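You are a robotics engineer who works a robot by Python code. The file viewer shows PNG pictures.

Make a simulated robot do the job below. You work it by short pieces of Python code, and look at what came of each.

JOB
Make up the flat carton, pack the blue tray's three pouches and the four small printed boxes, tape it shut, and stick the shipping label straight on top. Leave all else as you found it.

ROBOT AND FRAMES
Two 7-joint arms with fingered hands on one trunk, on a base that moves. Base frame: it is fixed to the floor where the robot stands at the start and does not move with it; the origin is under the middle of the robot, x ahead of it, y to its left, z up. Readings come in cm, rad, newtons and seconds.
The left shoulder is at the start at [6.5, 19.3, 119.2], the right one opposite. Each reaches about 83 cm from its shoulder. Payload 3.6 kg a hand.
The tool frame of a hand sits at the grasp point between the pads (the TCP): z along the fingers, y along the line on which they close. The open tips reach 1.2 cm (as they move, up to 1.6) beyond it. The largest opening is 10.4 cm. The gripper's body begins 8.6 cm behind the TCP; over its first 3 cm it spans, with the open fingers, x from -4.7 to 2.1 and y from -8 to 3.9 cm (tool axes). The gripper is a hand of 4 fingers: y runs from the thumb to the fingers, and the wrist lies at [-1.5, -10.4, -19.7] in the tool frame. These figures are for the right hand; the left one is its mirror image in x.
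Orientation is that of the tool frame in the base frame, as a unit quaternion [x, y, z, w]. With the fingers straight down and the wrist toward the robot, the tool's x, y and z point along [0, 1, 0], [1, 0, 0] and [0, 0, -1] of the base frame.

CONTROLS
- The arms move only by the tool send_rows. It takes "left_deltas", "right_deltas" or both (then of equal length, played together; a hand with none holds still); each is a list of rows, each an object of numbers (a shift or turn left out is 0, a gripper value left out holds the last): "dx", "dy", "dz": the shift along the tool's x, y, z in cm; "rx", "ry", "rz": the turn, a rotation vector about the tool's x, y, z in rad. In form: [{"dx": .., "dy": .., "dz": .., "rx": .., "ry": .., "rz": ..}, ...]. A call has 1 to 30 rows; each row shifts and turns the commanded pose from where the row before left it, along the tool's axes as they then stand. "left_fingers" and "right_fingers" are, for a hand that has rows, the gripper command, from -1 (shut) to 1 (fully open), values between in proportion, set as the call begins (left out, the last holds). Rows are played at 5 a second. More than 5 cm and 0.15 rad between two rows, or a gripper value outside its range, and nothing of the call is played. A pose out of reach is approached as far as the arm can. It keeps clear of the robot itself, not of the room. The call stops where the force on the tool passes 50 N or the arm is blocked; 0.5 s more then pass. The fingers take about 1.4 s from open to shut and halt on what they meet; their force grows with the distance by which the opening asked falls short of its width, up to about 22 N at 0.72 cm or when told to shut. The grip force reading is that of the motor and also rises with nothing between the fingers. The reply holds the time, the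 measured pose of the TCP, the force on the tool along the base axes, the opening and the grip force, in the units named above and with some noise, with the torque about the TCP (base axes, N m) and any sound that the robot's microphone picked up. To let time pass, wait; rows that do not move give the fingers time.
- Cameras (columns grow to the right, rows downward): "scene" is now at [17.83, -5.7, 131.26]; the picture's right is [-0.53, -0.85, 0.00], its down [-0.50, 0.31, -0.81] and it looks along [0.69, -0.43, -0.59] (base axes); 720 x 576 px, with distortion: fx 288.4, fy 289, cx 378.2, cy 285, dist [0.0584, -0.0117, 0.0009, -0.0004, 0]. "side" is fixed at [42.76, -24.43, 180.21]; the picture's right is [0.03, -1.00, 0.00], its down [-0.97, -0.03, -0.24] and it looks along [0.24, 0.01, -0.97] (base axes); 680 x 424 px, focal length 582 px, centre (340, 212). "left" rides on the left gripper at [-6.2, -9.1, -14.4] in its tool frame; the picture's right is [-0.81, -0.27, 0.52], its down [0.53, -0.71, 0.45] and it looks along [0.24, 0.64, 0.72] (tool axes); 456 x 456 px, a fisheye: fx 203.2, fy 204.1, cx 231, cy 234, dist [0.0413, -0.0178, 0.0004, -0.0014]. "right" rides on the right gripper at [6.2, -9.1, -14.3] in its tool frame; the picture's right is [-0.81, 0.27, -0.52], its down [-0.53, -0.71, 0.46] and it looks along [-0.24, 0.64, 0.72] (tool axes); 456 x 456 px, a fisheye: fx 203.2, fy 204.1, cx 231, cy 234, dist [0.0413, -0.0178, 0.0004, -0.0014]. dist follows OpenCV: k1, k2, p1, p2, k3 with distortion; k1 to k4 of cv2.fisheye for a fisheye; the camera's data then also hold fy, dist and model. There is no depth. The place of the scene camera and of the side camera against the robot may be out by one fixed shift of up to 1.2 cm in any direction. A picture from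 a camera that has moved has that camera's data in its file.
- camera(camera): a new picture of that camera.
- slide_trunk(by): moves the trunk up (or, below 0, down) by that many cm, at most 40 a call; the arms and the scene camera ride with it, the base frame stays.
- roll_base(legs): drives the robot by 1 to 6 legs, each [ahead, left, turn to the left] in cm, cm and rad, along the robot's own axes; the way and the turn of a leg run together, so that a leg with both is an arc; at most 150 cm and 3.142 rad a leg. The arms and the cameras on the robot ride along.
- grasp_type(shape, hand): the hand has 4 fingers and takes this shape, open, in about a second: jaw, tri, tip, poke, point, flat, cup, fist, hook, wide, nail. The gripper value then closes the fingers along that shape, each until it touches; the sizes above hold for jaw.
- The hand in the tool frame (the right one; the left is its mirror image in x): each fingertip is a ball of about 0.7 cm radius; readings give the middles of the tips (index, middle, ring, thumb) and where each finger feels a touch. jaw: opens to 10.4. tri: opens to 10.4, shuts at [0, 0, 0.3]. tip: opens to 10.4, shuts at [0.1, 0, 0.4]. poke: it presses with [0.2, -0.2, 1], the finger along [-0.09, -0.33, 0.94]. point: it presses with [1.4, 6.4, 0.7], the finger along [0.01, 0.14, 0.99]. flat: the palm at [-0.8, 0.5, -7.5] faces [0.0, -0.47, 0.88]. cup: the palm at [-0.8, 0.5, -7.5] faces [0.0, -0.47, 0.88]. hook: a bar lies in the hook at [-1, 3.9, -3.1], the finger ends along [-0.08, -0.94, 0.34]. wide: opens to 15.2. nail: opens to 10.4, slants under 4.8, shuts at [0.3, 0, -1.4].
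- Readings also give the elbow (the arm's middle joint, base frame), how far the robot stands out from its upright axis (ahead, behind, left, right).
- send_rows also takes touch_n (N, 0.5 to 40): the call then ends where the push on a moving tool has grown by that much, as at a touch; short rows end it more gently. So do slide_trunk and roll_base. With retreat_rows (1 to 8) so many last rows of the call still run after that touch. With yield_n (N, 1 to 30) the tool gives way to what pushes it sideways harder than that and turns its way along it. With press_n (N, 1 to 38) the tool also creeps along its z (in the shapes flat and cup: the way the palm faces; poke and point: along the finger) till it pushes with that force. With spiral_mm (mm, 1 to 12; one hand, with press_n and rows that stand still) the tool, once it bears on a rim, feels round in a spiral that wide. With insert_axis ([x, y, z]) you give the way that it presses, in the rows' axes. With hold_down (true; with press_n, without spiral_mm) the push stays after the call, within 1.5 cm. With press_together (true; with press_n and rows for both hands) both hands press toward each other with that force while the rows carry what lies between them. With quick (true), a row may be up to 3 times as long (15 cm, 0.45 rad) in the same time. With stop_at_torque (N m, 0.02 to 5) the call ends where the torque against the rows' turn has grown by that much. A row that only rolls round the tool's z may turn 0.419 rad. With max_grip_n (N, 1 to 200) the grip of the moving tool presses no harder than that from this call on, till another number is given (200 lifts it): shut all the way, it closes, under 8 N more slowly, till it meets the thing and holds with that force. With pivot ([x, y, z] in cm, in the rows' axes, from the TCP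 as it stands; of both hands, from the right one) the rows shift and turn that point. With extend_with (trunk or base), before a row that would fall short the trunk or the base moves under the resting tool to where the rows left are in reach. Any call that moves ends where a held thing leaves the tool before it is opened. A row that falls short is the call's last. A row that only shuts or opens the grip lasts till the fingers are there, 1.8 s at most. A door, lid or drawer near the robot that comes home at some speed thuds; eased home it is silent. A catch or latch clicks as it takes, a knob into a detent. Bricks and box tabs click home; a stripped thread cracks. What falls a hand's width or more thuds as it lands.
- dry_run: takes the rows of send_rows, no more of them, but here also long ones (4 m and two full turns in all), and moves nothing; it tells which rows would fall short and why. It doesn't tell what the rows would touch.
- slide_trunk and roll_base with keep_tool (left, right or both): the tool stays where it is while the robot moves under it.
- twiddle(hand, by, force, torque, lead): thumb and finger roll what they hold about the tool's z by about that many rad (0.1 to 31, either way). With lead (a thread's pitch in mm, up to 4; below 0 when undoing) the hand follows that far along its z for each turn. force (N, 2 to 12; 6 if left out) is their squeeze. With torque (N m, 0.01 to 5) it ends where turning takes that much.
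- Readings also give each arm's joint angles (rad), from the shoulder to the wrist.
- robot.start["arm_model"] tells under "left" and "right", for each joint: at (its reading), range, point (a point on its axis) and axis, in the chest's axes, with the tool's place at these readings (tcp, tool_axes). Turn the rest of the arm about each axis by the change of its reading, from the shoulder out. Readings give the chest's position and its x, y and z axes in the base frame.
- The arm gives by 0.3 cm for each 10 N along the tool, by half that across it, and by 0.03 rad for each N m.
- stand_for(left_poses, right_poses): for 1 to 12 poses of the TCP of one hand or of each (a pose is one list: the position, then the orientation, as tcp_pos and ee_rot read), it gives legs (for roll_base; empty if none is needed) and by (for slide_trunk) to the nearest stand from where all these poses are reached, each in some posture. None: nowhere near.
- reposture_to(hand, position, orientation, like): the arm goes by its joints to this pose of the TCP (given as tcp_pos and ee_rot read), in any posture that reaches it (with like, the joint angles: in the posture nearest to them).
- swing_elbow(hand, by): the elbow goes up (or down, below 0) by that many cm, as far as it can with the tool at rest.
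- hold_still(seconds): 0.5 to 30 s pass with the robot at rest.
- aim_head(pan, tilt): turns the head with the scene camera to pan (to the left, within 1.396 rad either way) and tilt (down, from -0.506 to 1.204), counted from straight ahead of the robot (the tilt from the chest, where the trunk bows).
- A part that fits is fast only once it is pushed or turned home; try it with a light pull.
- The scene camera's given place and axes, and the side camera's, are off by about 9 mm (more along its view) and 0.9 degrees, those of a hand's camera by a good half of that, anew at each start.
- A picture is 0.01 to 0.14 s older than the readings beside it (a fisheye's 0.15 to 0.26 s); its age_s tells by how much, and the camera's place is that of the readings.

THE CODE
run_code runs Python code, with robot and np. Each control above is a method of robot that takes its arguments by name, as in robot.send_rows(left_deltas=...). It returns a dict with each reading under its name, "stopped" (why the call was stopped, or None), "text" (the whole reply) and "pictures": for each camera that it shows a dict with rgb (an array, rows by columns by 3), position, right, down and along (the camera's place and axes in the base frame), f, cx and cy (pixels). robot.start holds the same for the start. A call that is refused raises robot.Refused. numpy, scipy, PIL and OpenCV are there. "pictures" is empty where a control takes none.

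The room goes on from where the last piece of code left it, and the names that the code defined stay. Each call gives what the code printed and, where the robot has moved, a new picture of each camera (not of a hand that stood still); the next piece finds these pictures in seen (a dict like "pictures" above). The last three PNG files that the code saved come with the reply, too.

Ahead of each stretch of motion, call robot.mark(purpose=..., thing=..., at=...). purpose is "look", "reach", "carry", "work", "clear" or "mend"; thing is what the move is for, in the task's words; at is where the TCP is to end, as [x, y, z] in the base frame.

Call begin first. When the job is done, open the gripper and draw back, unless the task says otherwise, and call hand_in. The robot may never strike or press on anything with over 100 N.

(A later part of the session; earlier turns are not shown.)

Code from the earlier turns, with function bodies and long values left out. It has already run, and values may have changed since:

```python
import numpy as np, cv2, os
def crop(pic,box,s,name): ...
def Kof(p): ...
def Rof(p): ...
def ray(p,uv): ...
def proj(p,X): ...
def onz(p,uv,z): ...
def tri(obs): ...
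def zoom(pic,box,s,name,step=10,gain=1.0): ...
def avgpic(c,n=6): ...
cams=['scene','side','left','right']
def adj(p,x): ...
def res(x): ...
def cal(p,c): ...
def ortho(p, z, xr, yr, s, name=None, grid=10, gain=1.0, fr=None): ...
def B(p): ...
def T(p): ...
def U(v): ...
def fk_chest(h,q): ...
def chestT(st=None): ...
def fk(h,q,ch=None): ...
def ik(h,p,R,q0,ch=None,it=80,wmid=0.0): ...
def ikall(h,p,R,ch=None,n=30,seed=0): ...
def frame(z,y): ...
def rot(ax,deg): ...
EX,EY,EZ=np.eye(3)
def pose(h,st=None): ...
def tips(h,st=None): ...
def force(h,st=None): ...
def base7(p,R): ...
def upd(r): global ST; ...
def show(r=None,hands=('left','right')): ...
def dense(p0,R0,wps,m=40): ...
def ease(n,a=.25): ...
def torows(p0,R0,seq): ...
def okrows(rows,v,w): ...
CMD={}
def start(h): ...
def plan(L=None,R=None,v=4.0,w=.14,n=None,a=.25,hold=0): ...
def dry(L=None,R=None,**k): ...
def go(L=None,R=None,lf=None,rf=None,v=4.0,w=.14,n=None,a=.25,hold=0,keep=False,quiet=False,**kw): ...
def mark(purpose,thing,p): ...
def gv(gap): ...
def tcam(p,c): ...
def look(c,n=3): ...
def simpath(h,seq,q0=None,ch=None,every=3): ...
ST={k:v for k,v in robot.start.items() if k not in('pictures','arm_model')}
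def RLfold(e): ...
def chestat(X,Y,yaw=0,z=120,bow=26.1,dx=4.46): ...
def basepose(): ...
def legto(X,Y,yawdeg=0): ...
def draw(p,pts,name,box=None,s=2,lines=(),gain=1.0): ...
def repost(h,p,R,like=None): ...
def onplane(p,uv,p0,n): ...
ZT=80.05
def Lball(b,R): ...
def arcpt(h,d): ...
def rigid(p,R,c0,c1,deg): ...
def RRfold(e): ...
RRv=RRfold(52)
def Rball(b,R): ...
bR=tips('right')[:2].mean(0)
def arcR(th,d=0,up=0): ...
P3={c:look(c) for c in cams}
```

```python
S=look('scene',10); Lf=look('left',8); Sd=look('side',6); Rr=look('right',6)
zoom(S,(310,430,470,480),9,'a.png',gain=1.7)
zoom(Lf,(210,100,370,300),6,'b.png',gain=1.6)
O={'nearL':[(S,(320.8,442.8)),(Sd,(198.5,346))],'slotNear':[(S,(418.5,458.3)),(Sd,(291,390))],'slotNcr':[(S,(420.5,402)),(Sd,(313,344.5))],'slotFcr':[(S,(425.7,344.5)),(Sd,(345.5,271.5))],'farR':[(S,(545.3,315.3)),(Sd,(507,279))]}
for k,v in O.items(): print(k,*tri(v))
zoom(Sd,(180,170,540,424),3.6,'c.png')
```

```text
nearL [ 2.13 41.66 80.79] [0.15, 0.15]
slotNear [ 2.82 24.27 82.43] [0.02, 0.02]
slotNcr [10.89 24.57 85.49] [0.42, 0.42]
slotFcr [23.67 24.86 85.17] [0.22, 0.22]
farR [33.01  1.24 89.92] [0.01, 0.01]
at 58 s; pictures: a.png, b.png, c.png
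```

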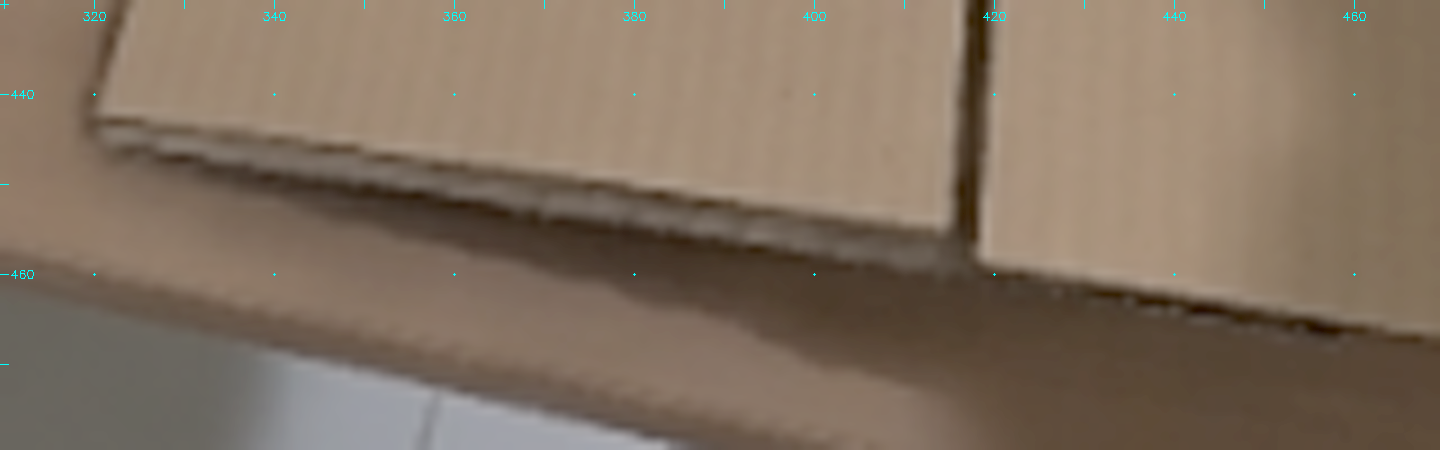

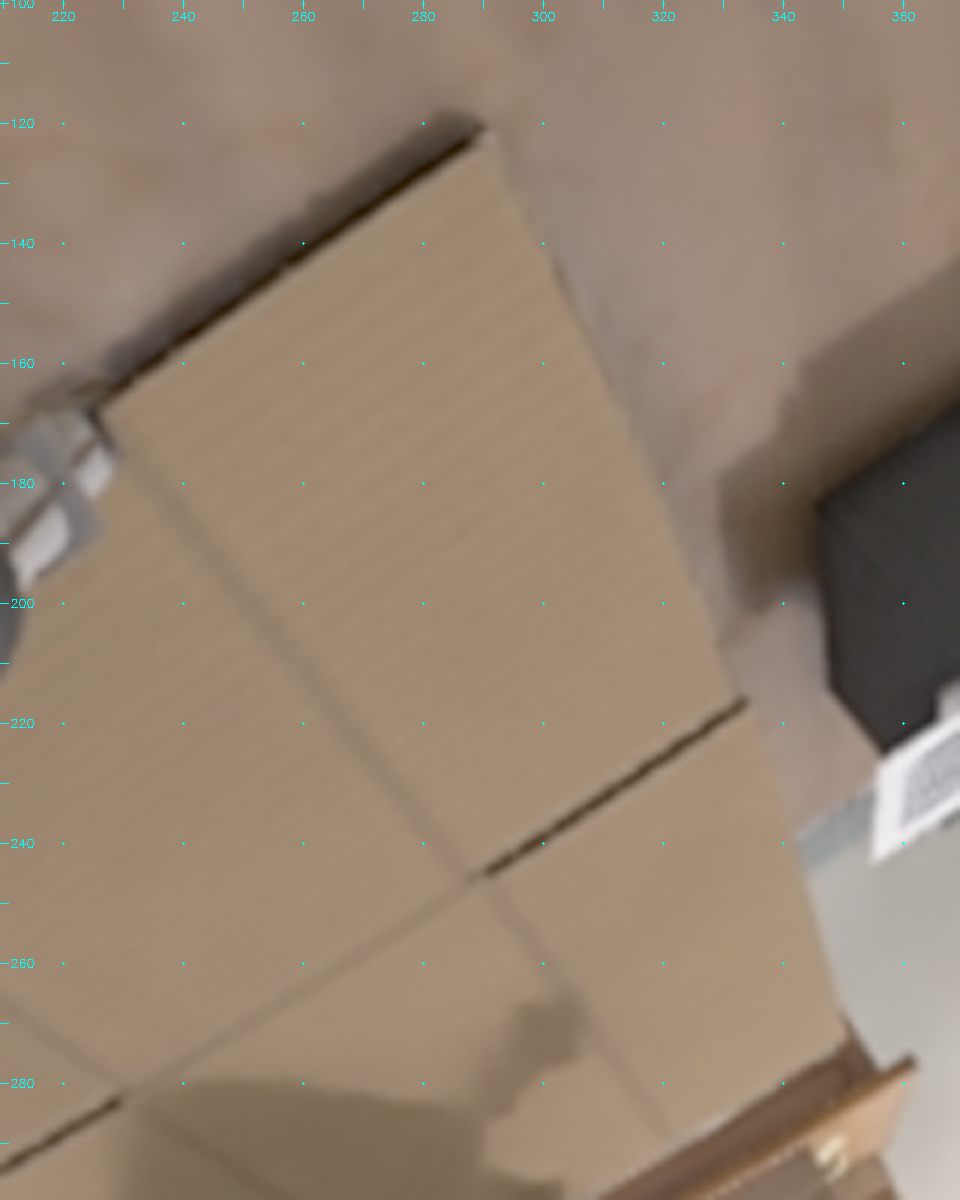

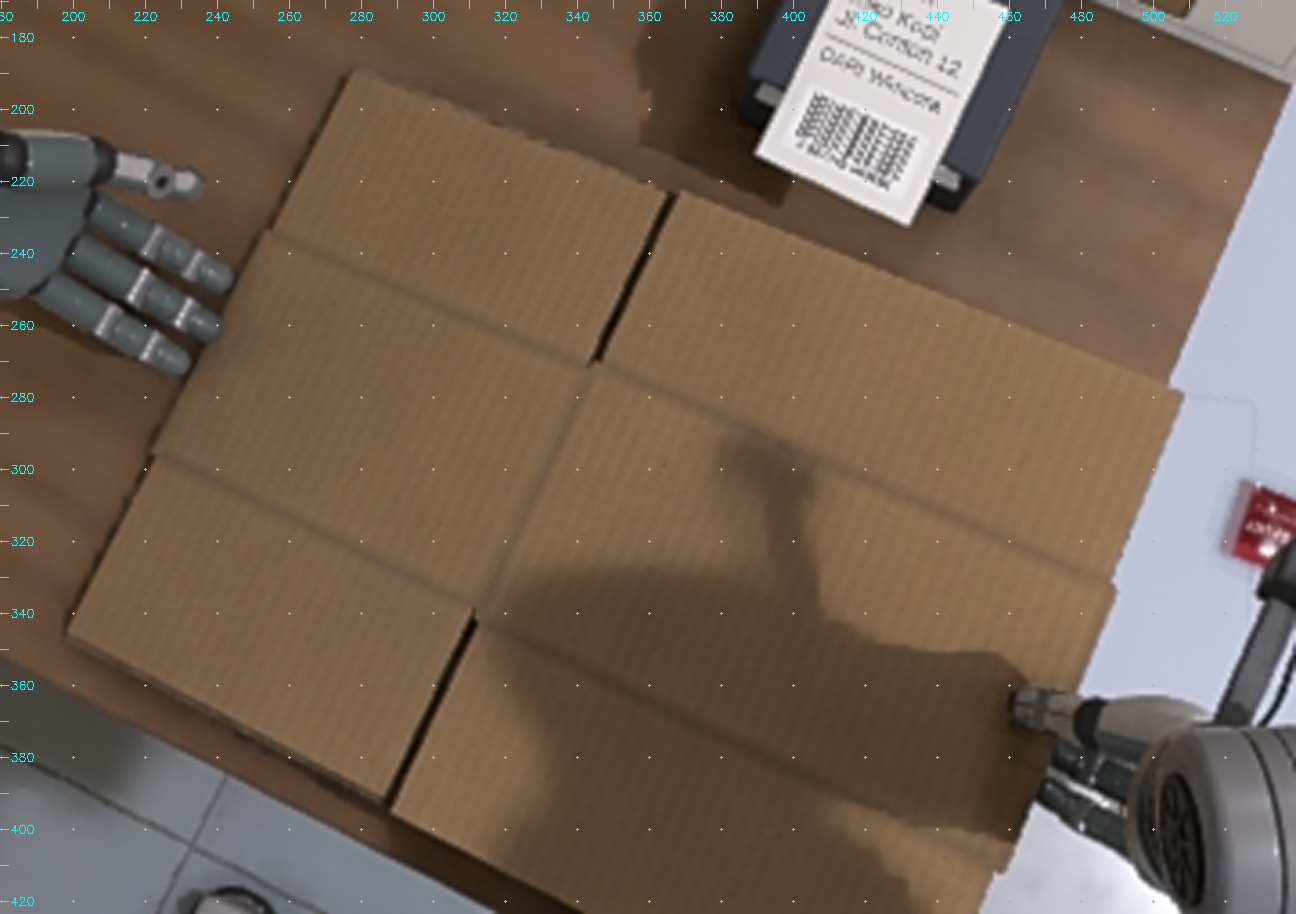

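```python
mark('mend','flat carton (lay it down, keep the fold)',[18.2,-2,81])
CMD.clear()
pr,Rr_=pose('right'); th=np.array(ST['right_fingertips'][3]); thw=tips('right')[3]
R28=RRfold(27)
r=go(R=[(thw+[0,-.1,.1]-R28@th,R28)],w=.09,hold=1); print(tips('right')); show(None,['left'])
r=go(R=[pose('right')],rf=-1,max_grip_n=4,n=1,hold=2); print(tips('right'))
P3={c:look(c) for c in cams}
draw(P3['right'],tips('right'),'a.png',(140,180,340,360),5,gain=1.4)
draw(P3['side'],tips('right'),'b.png',(420,300,560,424),7,gain=1.4)
```

```text
t 60.3 stopped: None
  > left_touch: [-, [1.05, 11.39, -1.87], -, -]
  > right_touch: [-, [-1.18, 0.43, 0.17], [-2.78, 0.67, -0.09], [-0.02, -0.39, 0.49]]
  > right joints allow a turn about the tool's z of: [1.047, -2.443]
right p [18.19  1.21 89.06] z [-0.    0.89 -0.45] y [ 0.01 -0.45 -0.89] F [-0.27 -0.13 -0.7 ] M [ 0.   -0.01  0.04] gap 0.99 grip 0.1
    q [ 0.67  0.84 -0.53  1.41  1.38 -1.42  1.73] elbow [-11.49 -15.36 110.96]
    err right [0.17 0.44 0.05] 0.4 rows 7
[[18.78  1.08 87.84]
 [16.98  1.05 87.89]
 [15.41  0.66 88.03]
 [18.16  2.12 89.86]]
left p [18.31 41.28 91.56] z [ 0.   -1.    0.07] y [ 0.   -0.07 -1.  ] F [-1.27  5.14 13.  ] M [ 0.78  0.24 -0.05] gap 9.58 grip 0.1
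    q [ 0.56  0.33  0.06  1.22  1.28 -1.74  1.5 ] elbow [-11.04  55.74 102.45]
t 61.4 stopped: None
  > left_mean force: [1.31, 5.03, 12.03]
  > left_touch: [-, [1.01, 11.31, -1.75], -, -]
  > right_mean force: [-0.25, -0.65, 0.06]
  > right_touch: [[0.63, 0.47, 0.28], [-1.07, 0.47, 0.26], -, [0.06, -0.33, 0.59]]
  > right joints allow a turn about the tool's z of: [1.047, -2.443]
right p [18.2   1.18 89.06] z [-0.    0.89 -0.45] y [ 0.01 -0.45 -0.89] F [-0.07 -0.8  -0.1 ] M [0.02 0.01 0.01] gap 0.48 grip 3.8
    q [ 0.67  0.85 -0.53  1.41  1.38 -1.42  1.73] elbow [-11.49 -15.36 110.96]
    err right [ 0.01 -0.03  0.  ] 0.0 rows 3
[[18.8   1.05 87.84]
 [17.16  1.01 87.89]
 [15.4   0.47 87.81]
 [18.21  1.84 89.69]]
at 61 s; pictures: scene, right, side, a.png, b.png
```

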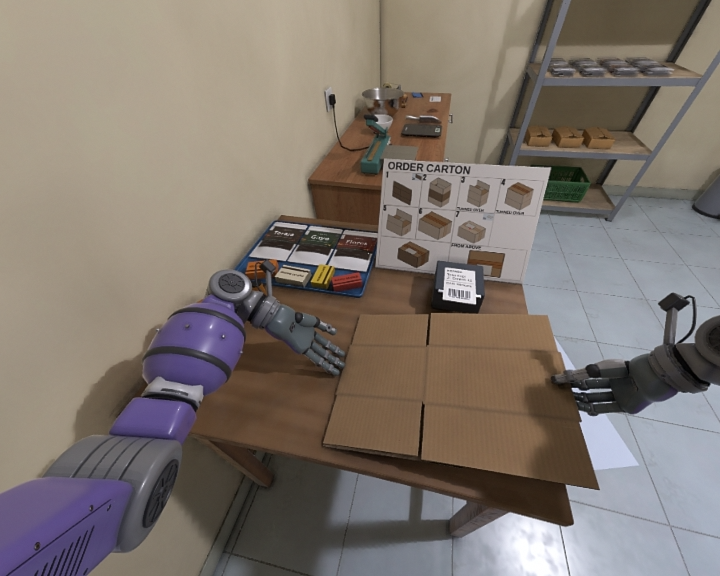

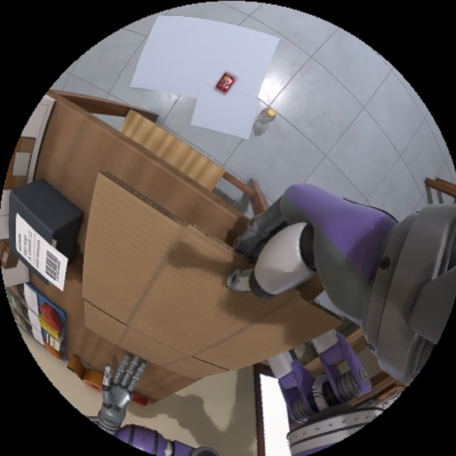

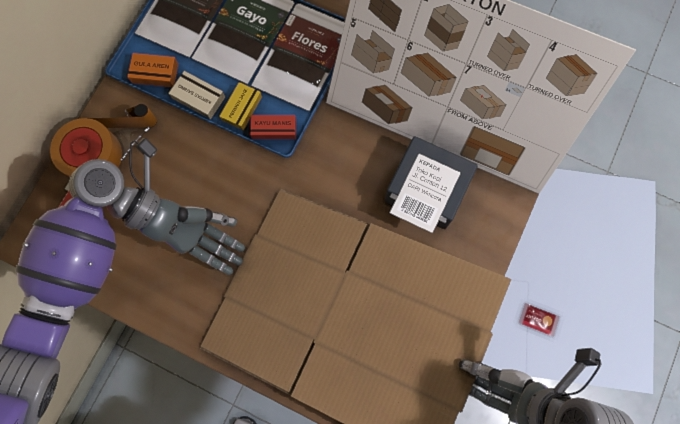

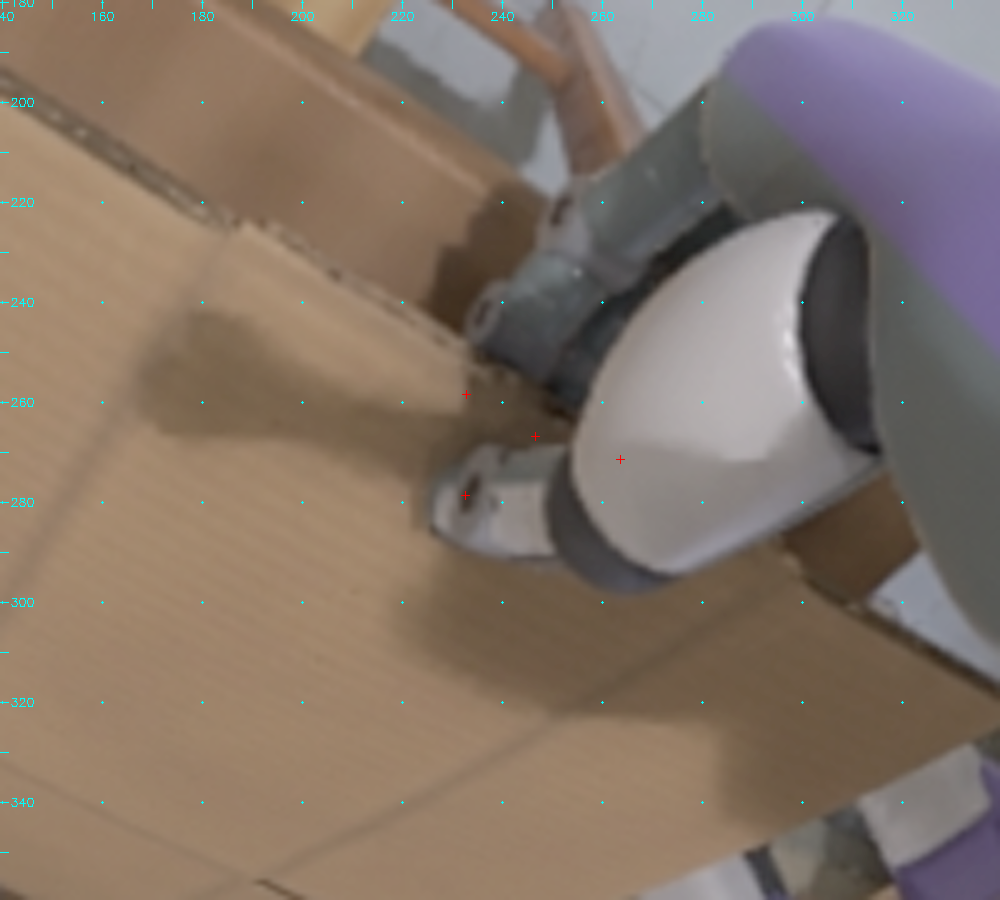

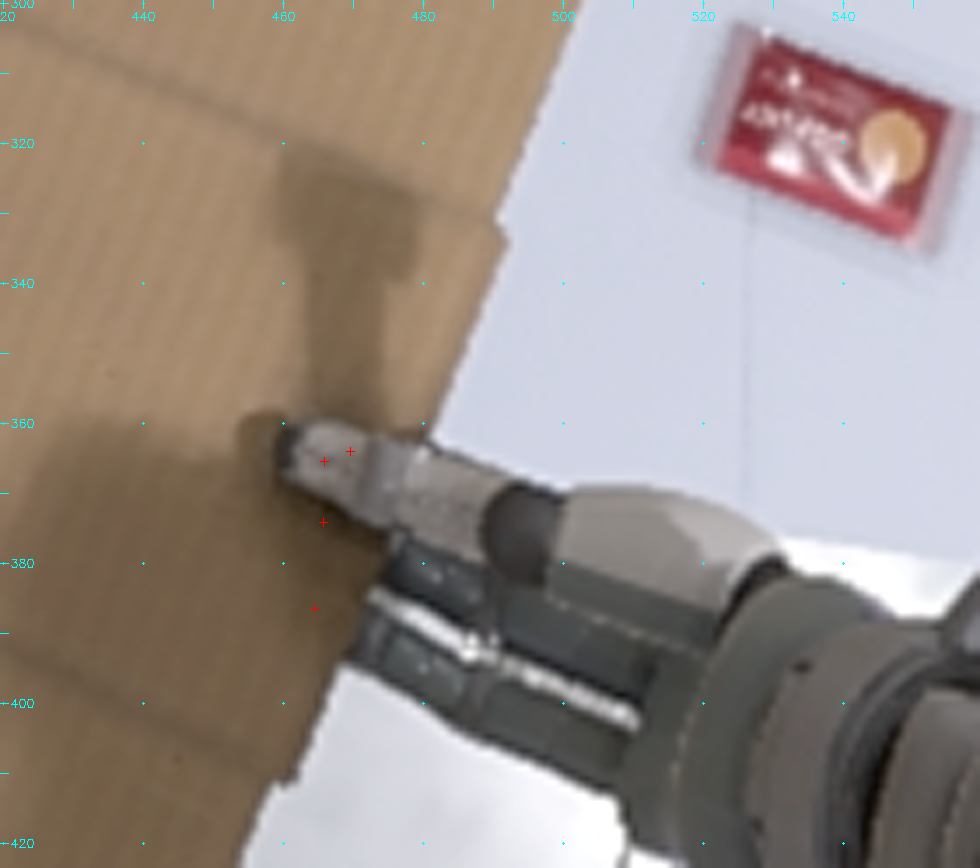

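```python
CMD.clear()
def Rpin(t,lean=0): 
    t=np.radians(t); return rot(EY,-np.degrees(t))@rot(EX,-lean)@frame([0,0,-1],[0,1,0])
print(Rpin(25))
pl,Rl=pose('left'); pr,Rr_=pose('right')
wl=[(pl+[0,.3,1.5],Rl),([12,38,95],RLfold(30)),([3,31,88],Rpin(25))]
wr=[([18.2,-.6,85],R28),([18.2,-1.75,81.0],R28)]
rows,seq=plan(L=wl,R=wr); simpath('left',seq['left'])
dry(L=wl+[([2,31,81.3],Rpin(25))],R=wr);
for o in ikall('left',[2,31,81.3],Rpin(25),n=14): print('   m %.2f'%o[0],o[1],o[2].round(),o[3].round())
```

```text
[[-0.91  0.    0.42]
 [ 0.    1.    0.  ]
 [-0.42  0.   -0.91]]
0 err 0.0 0.00 q [ 0.56  0.41 -0.03  1.25  1.39 -1.68  1.54] elb [-12.  58. 103.] wr [ 17.  62. 102.]
3 err 0.0 0.00 q [ 0.54  0.68 -0.35  1.65  1.4  -1.5   1.92] elb [-14.  64. 107.] wr [ 14.  57. 109.]
6 err 0.0 0.00 q [ 0.67  0.82 -0.68  2.07  1.11 -1.55  2.44] elb [-12.  67. 110.] wr [  9.  47. 115.]
9 err 0.0 0.00 q [ 0.69  0.62 -0.92  2.28  0.59 -1.94  2.76] elb [-10.  62. 106.] wr [  2.  37. 115.]
10 err 0.4 0.02 q [ 0.86  0.6  -1.21  2.28  0.56 -1.98  2.97] elb [ -7.  61. 108.] wr [ -1.  33. 114.]
11 err 3.8 0.18 q [ 0.86  0.49 -1.32  2.24  0.42 -1.98  2.97] elb [ -6.  58. 107.] wr [ -3.  29. 113.]
12 err 7.2 0.33 q [ 0.82  0.37 -1.39  2.19  0.26 -1.98  2.97] elb [ -7.  54. 105.] wr [ -5.  26. 111.]
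13 err 9.5 0.43 q [ 0.76  0.28 -1.42  2.12  0.12 -1.98  2.97] elb [ -8.  51. 103.] wr [ -7.  23. 109.]
15 err 0.0 0.00 q [-0.03 -0.18 -0.75  1.95 -1.11 -1.86  2.09] elb [-29.  38.  99.] wr [ -7.  21. 105.]
18 rows: left hand would fall short: row 12, 13, 14, 15 (row 12: joint 6, 7 at its end (1 is at the shoulder); short by 1.2 cm and 0.087 rad; the last pose is in reach with the trunk moved by -25.0 cm; with extend_with the robot looks for a place from which the rows are in reach)
left fingertips at the last pose, as now bent (base frame): [[44.2, -1.3, 83.9], [43.0, 0.3, 82.5], [40.6, 0.5, 81.9], [44.1, -5.6, 87.2]]
right fingertips at the last pose, as now bent (base frame): [[41.9, -46.3, 79.7], [40.4, -45.6, 79.7], [38.6, -45.3, 79.7], [41.7, -45.3, 81.5]]
   m 0.22 [ 1.39 -0.08 -2.34  1.76 -2.13  1.76  0.75] [  4.  41. 115.] [-8. 21. 99.]
   m 0.21 [ 1.36 -0.05 -2.31  1.76  0.97 -1.8  -2.42] [  3.  42. 115.] [-8. 21. 99.]
   m 0.17 [-0.13 -0.24 -0.63  1.76 -1.15 -1.61  2.23] [-32.  36. 100.] [-8. 21. 99.]
   m 0.12 [-0.16 -0.28 -0.59  1.76  1.95  1.56 -0.94] [-33.  35. 101.] [-8. 21. 99.]
at 61 s; pictures: scene, side
```

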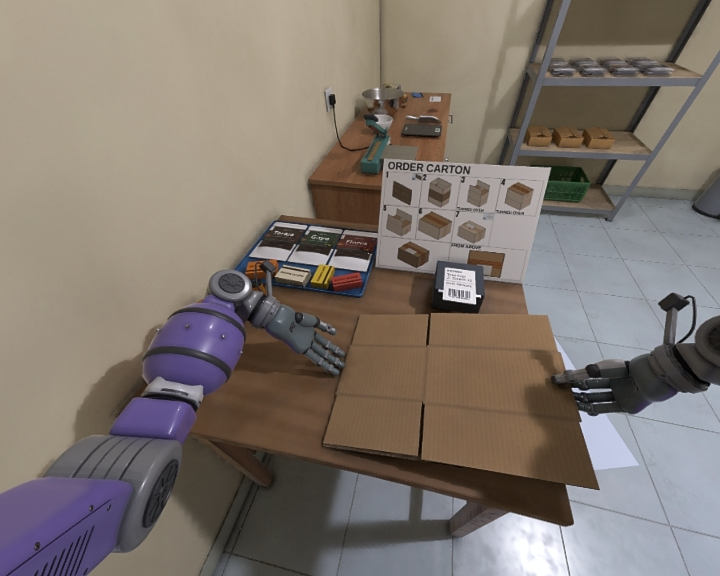

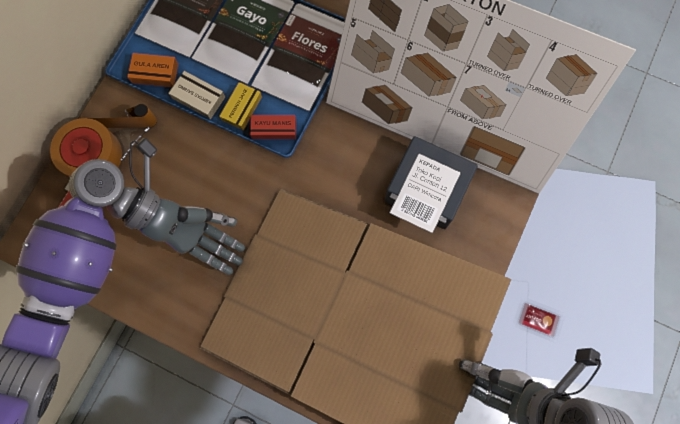

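```python
def Rflat(f,n):
    f=U(f); n=np.array(n,float); n=U(n-f*(n@f)); y=.882*f-.471*n; z=.471*f+.882*n; return frame(z,y)
e=np.radians(65); RLp=Rflat([np.cos(e),0,-np.sin(e)],[-1,0,0]); ftl=np.array([1.05,10.42,-1.68])
def Lt(b,R=RLp): return (np.array(b,float)-R@ftl,R)
Rmid=Rflat([0.3,-.4,-.87],[-.3,-1,0])
wl=[(pl+[0,.3,1.5],Rl),Lt([9,38,87],Rmid),Lt([1.0,33,85])]
rows,seq=plan(L=wl,R=wr); simpath('left',seq['left'])
print(np.array([p+R@ftl for p,R in seq['left']]))
dry(L=wl+[Lt([2,26,81])],R=wr);
```

```text
0 err 0.0 0.00 q [ 0.56  0.41 -0.03  1.24  1.38 -1.68  1.53] elb [-12.  58. 103.] wr [ 17.  62. 101.]
3 err 0.0 0.00 q [ 0.5   0.61 -0.24  1.47  1.57 -1.48  1.55] elb [-14.  63. 105.] wr [ 15.  60. 105.]
6 err 0.0 0.00 q [ 0.23  0.83 -0.31  2.    1.51 -1.18  1.58] elb [-21.  68. 108.] wr [  5.  55. 108.]
9 err 0.0 0.00 q [ 0.28  0.96 -0.48  2.2   1.37 -1.15  1.58] elb [-20.  70. 110.] wr [  2.  52. 111.]
12 err 0.0 0.00 q [ 0.48  0.98 -0.73  2.33  1.21 -1.28  1.62] elb [-17.  70. 112.] wr [  0.  47. 113.]
15 err 0.0 0.00 q [ 0.68  0.91 -1.    2.41  1.05 -1.47  1.64] elb [-13.  68. 111.] wr [ -2.  42. 114.]
18 err 0.0 0.00 q [ 0.86  0.77 -1.29  2.41  0.89 -1.63  1.63] elb [ -9.  65. 110.] wr [ -4.  37. 114.]
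21 err 0.0 0.00 q [ 0.97  0.68 -1.48  2.37  0.82 -1.69  1.62] elb [ -6.  63. 110.] wr [ -5.  34. 112.]
22 err 0.0 0.00 q [ 0.99  0.67 -1.51  2.36  0.81 -1.69  1.62] elb [ -6.  62. 111.] wr [ -5.  33. 112.]
[[17.39 42.4  81.73]
 [17.52 42.57 82.59]
 [17.52 42.53 83.3 ]
 [16.67 42.05 84.14]
 [14.73 41.01 85.06]
 [12.23 39.69 85.89]
 [10.04 38.54 86.56]
 [ 8.83 37.96 87.04]
 [ 7.75 37.72 87.31]
 [ 6.72 37.44 87.56]
 [ 5.73 37.14 87.78]
 [ 4.8  36.8  87.95]
 [ 3.93 36.44 88.07]
 [ 3.15 36.05 88.11]
 [ 2.47 35.65 88.05]
 [ 1.89 35.22 87.89]
 [ 1.43 34.78 87.61]
 [ 1.1  34.33 87.18]
 [ 0.92 33.9  86.65]
 [ 0.87 33.55 86.11]
 [ 0.9  33.29 85.62]
 [ 0.95 33.11 85.24]
 [ 1.   33.   85.  ]]
26 rows: every row is in reach
left fingertips at the last pose, as now bent (base frame): [[37.0, -16.6, 82.3], [38.4, -14.8, 81.3], [38.9, -12.5, 82.1], [34.2, -18.3, 86.6]]
right fingertips at the last pose, as now bent (base frame): [[41.9, -46.4, 79.6], [40.4, -45.7, 79.6], [38.6, -45.3, 79.6], [41.7, -45.4, 81.5]]
at 61 s; pictures: scene, side
```

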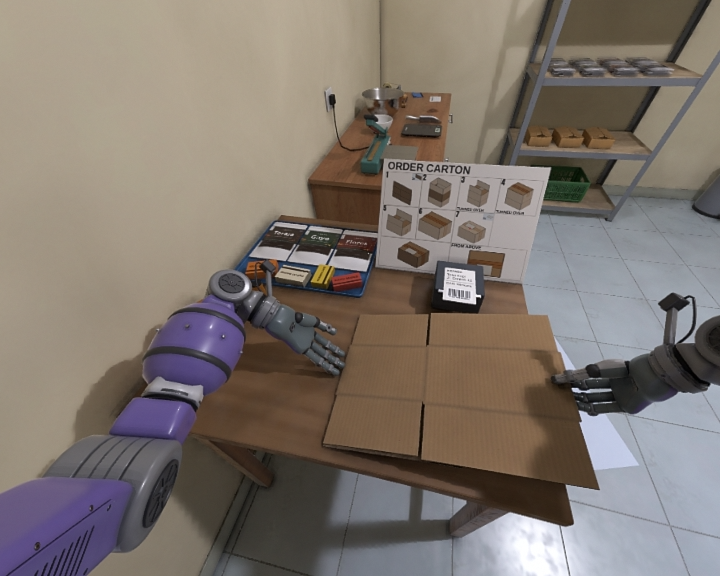

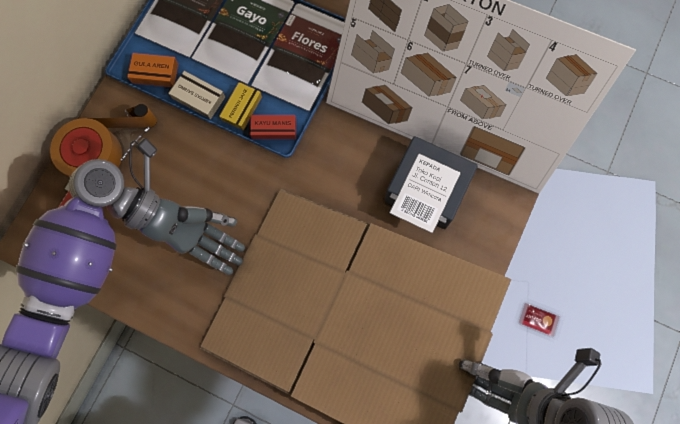

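```python
r=go(L=wl,R=wr); print(tips('left')); print(tips('right'))
P3={c:look(c,5) for c in cams}
ortho(P3['side'],80.8,(-5,15),(15,45),40,'a.png',grid=1,gain=1.4);
draw(P3['left'],tips('left'),'b.png',(120,40,400,300),4.5,gain=1.4)
zoom(P3['right'],(150,300,330,440),7,'c.png',gain=1.5)
```

```text
t 66.4 stopped: None
  > right_touch: [[0.57, 0.71, 0.18], [-1.11, 0.51, 0.19], [-2.85, 0.86, -0.22], [0.0, -0.51, 0.6]]
  > left joints allow a turn about the tool's z of: [4.363, -1.396]
  > right joints allow a turn about the tool's z of: [0.524, -1.745]
left p [-8.37 31.54 89.86] z [-0.6  -0.02 -0.8 ] y [ 0.8  -0.01 -0.6 ] F [-0.6   0.82  0.6 ] M [-0.    0.03  0.  ] gap 9.58 grip 0.1
    q [ 0.68  0.61 -1.19  2.36  0.69 -1.85  1.42] elbow [-10.61  61.11 105.37]
right p [18.17 -1.62 80.85] z [ 0.    0.89 -0.45] y [-0.01 -0.45 -0.89] F [-0.36 -0.17  0.3 ] M [ 0.06 -0.05  0.01] gap 0.44 grip 4.4
    q [ 0.68  0.73 -0.55  1.06  1.36 -1.32  1.47] elbow [-10.67 -12.75 108.48]
    err left [-0.03 -0.41 -0.05] 1.5 rows 23
    err right [-0.03  0.13 -0.15] 0.6 rows 23
[[ 0.77 30.23 86.06]
 [ 0.72 32.44 84.85]
 [ 0.79 34.78 85.79]
 [-1.01 27.47 90.34]]
[[18.76 -1.75 79.63]
 [17.12 -1.78 79.69]
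 [15.36 -2.3  79.62]
 [18.14 -0.89 81.58]]
at 66 s; pictures: scene, right, left, side, a.png, b.png, c.png
```

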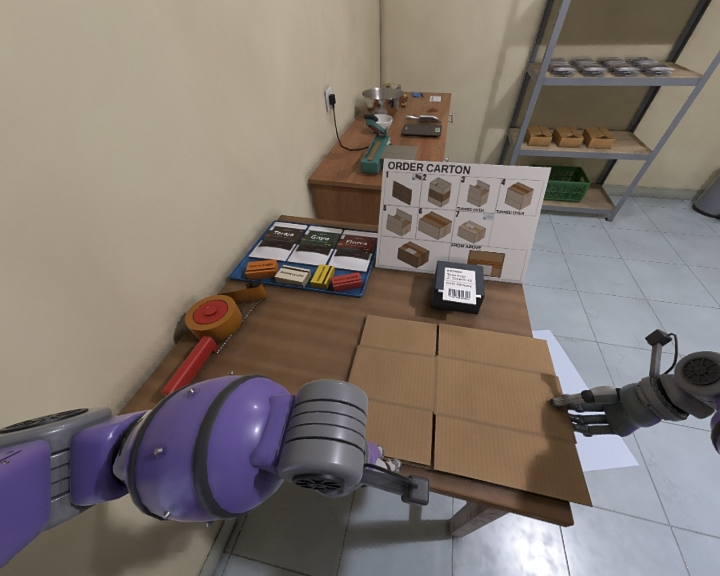

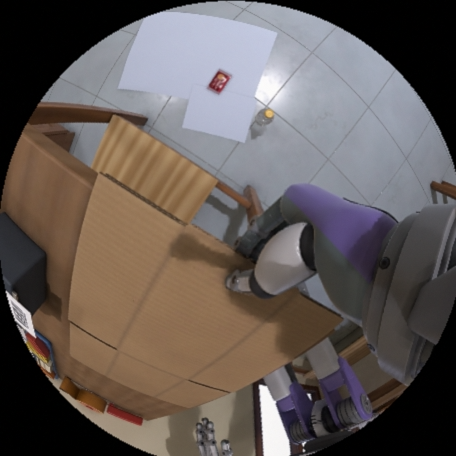

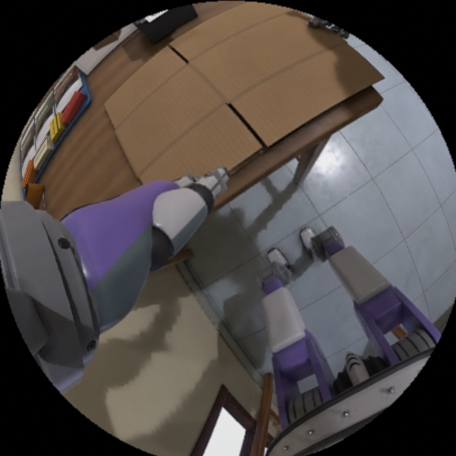

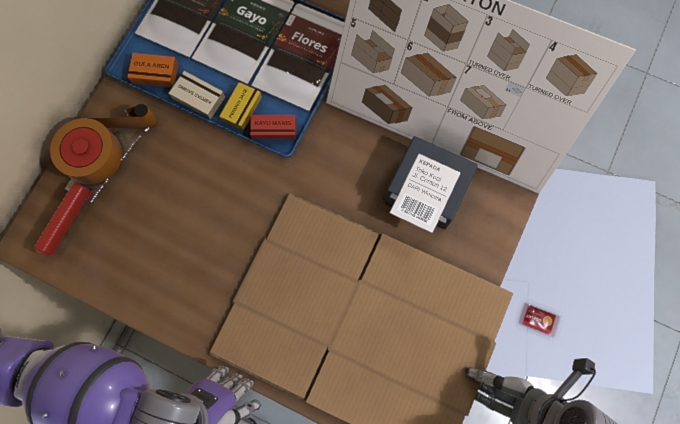

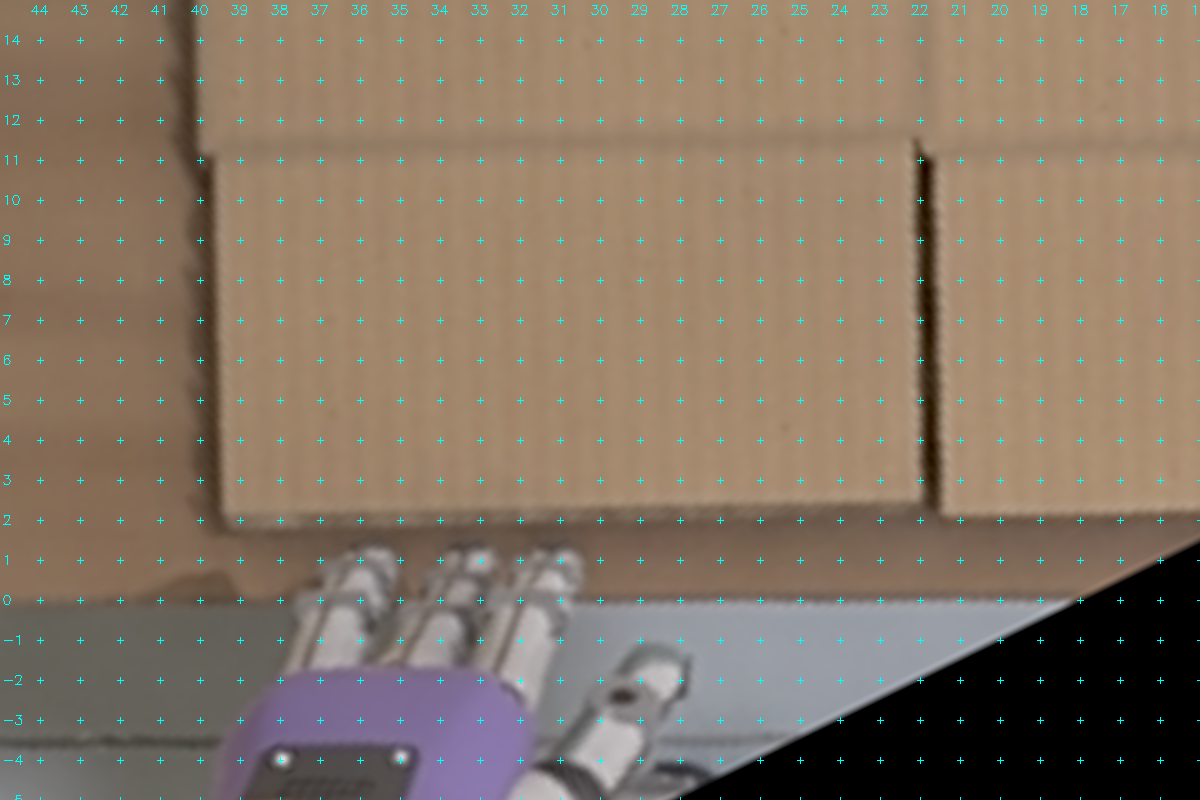

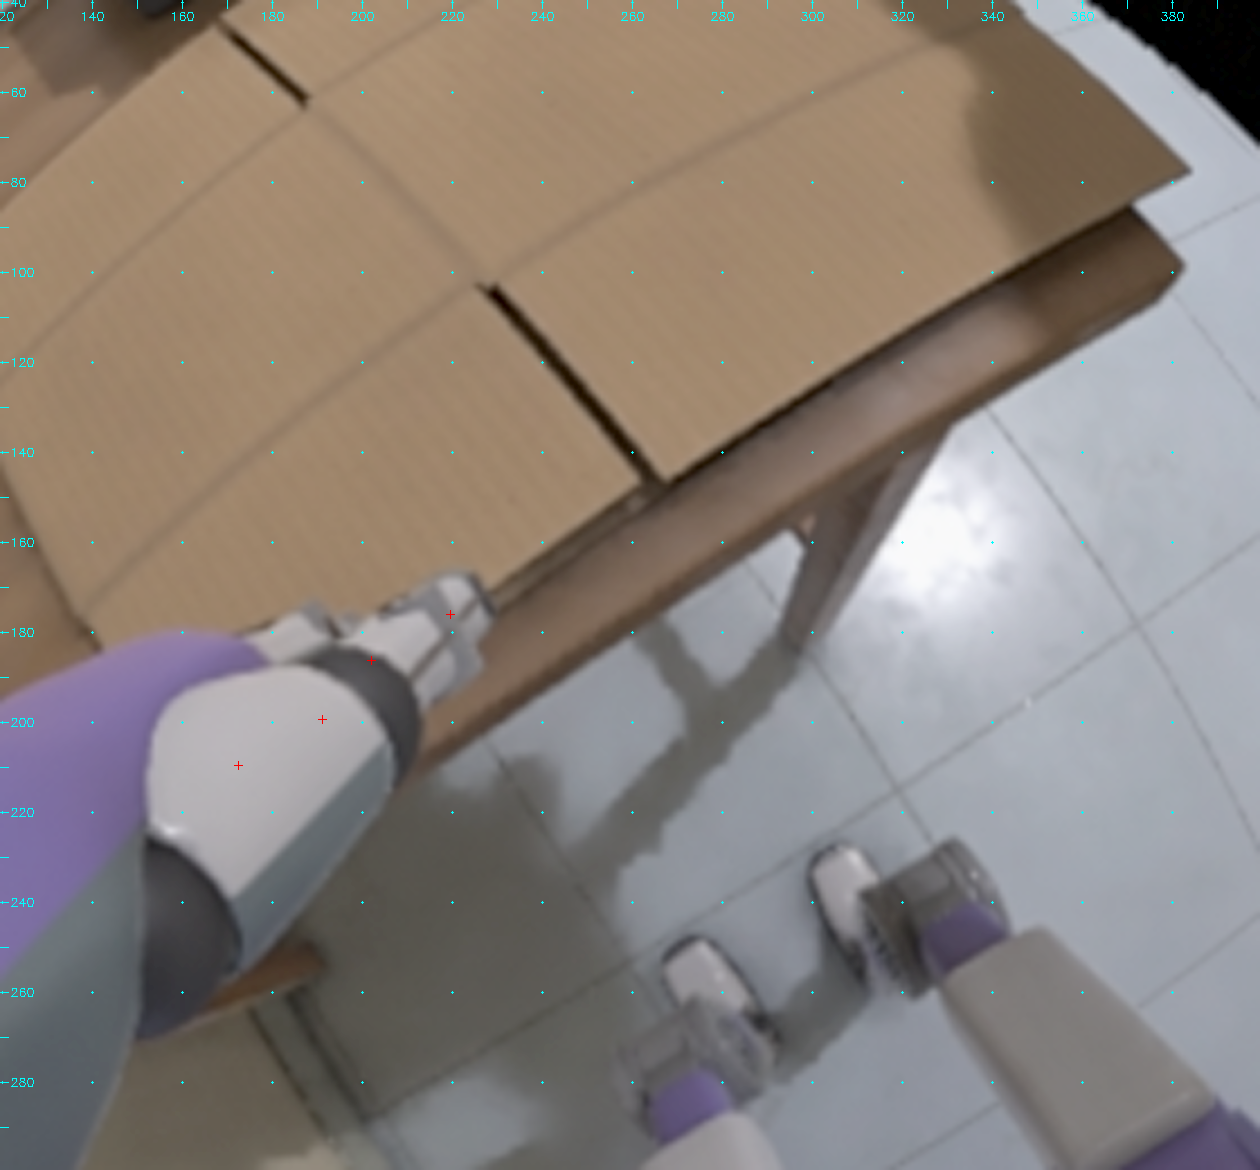

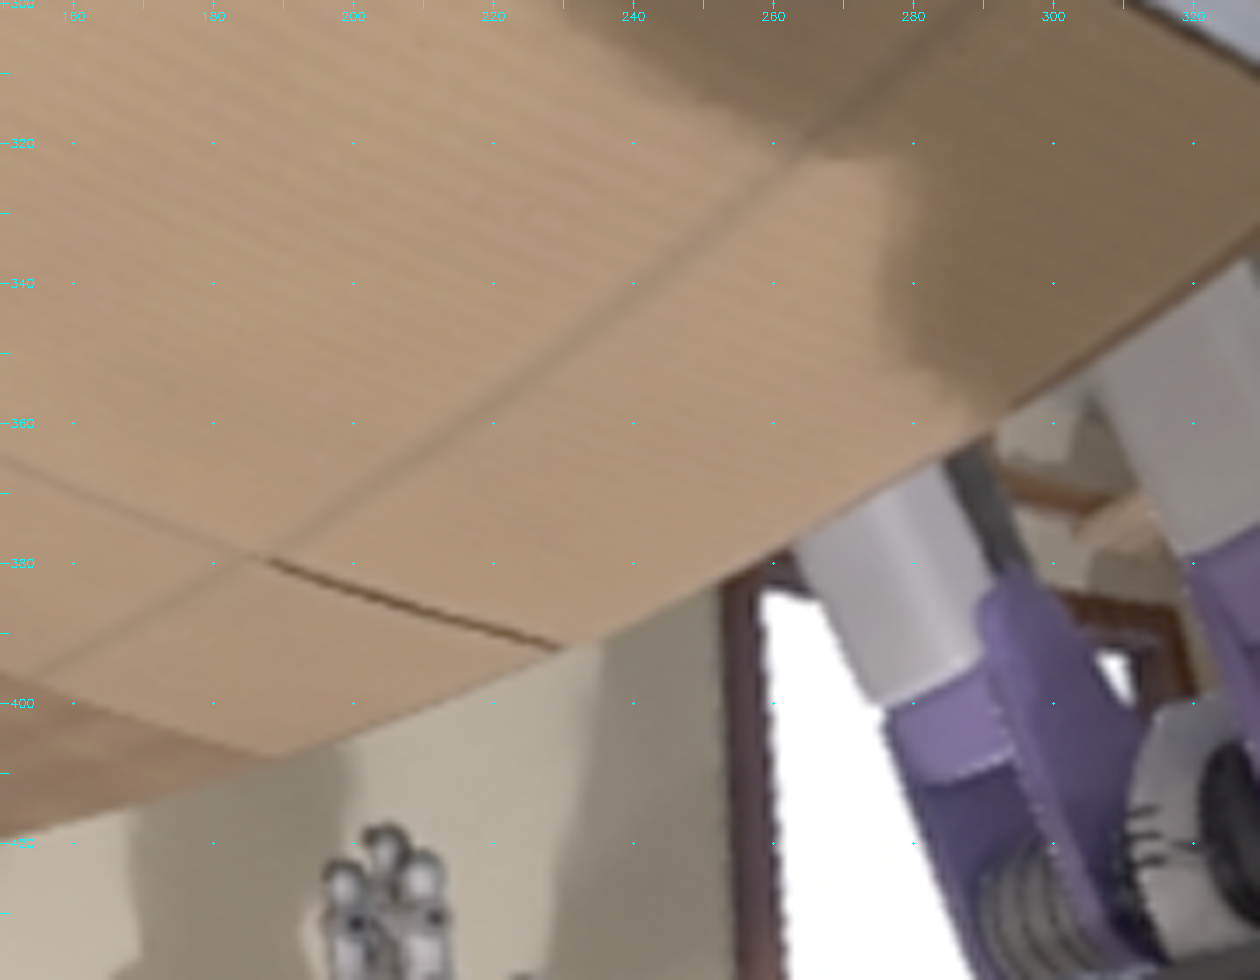

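```python
print('upper corner',onz(P3['left'],(262.5,146.3),81.0),'upper edge',onz(P3['left'],(235,164.7),80.95),'lip',onz(P3['left'],(240,165.3),80.2),onz(P3['left'],(262,152),80.2),'table edge',onz(P3['left'],(240,190),ZT))
e=np.radians(58); RLp=Rflat([np.cos(e),0,-np.sin(e)],[-1,0,0]); ftl=np.array(ST['left_fingertips'][1]); print(ftl)
def Lt(b,R=None): R=RLp if R is None else R; return (np.array(b,float)-R@ftl,R)
mark('reach','flat carton (lower flap lip)',Lt([1.6,24.6,81.1])[0])
r=go(L=[Lt([0.4,26.5,83]),Lt([0.7,24.6,81.3])],v=1.8,keep=True); print(tips('left'))
P3={c:look(c,5) for c in cams}
ortho(P3['side'],80.9,(-5,10),(15,35),60,'a.png',grid=1,gain=1.4);
draw(P3['scene'],tips('left'),'b.png',(380,420,500,500),10,gain=1.5)
```

```text
upper corner [ 2.42 21.58 81.  ] upper edge [ 2.44 25.99 80.95] lip [ 2.23 25.49 80.2 ] [ 2.06 21.98 80.2 ] table edge [-0.61 27.37 80.05]
[ 0.97 10.26 -1.51]
t 68.3 stopped: None
  > right_touch: [[0.65, 0.58, 0.08], [-1.16, 0.56, 0.19], [-2.79, 0.84, -0.21], [0.0, -0.48, 0.71]]
  > left joints allow a turn about the tool's z of: [4.363, -1.222]
left p [-9.02 23.72 85.12] z [-0.5   0.   -0.87] y [ 0.87 -0.   -0.5 ] F [-0.52  0.42  0.  ] M [-0.01  0.   -0.01] gap 9.58 grip 0.0
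    q [ 0.65  0.35 -1.39  2.15  0.38 -1.85  1.49] elbow [-10.8   53.48 102.27]
    err left [-0.08  0.09  0.02] 0.2 rows 7
[[ 0.51 22.44 82.44]
 [ 0.62 24.69 81.3 ]
 [ 0.58 26.99 82.3 ]
 [-1.8  19.58 86.38]]
at 68 s; pictures: scene, left, side, a.png, b.png
```

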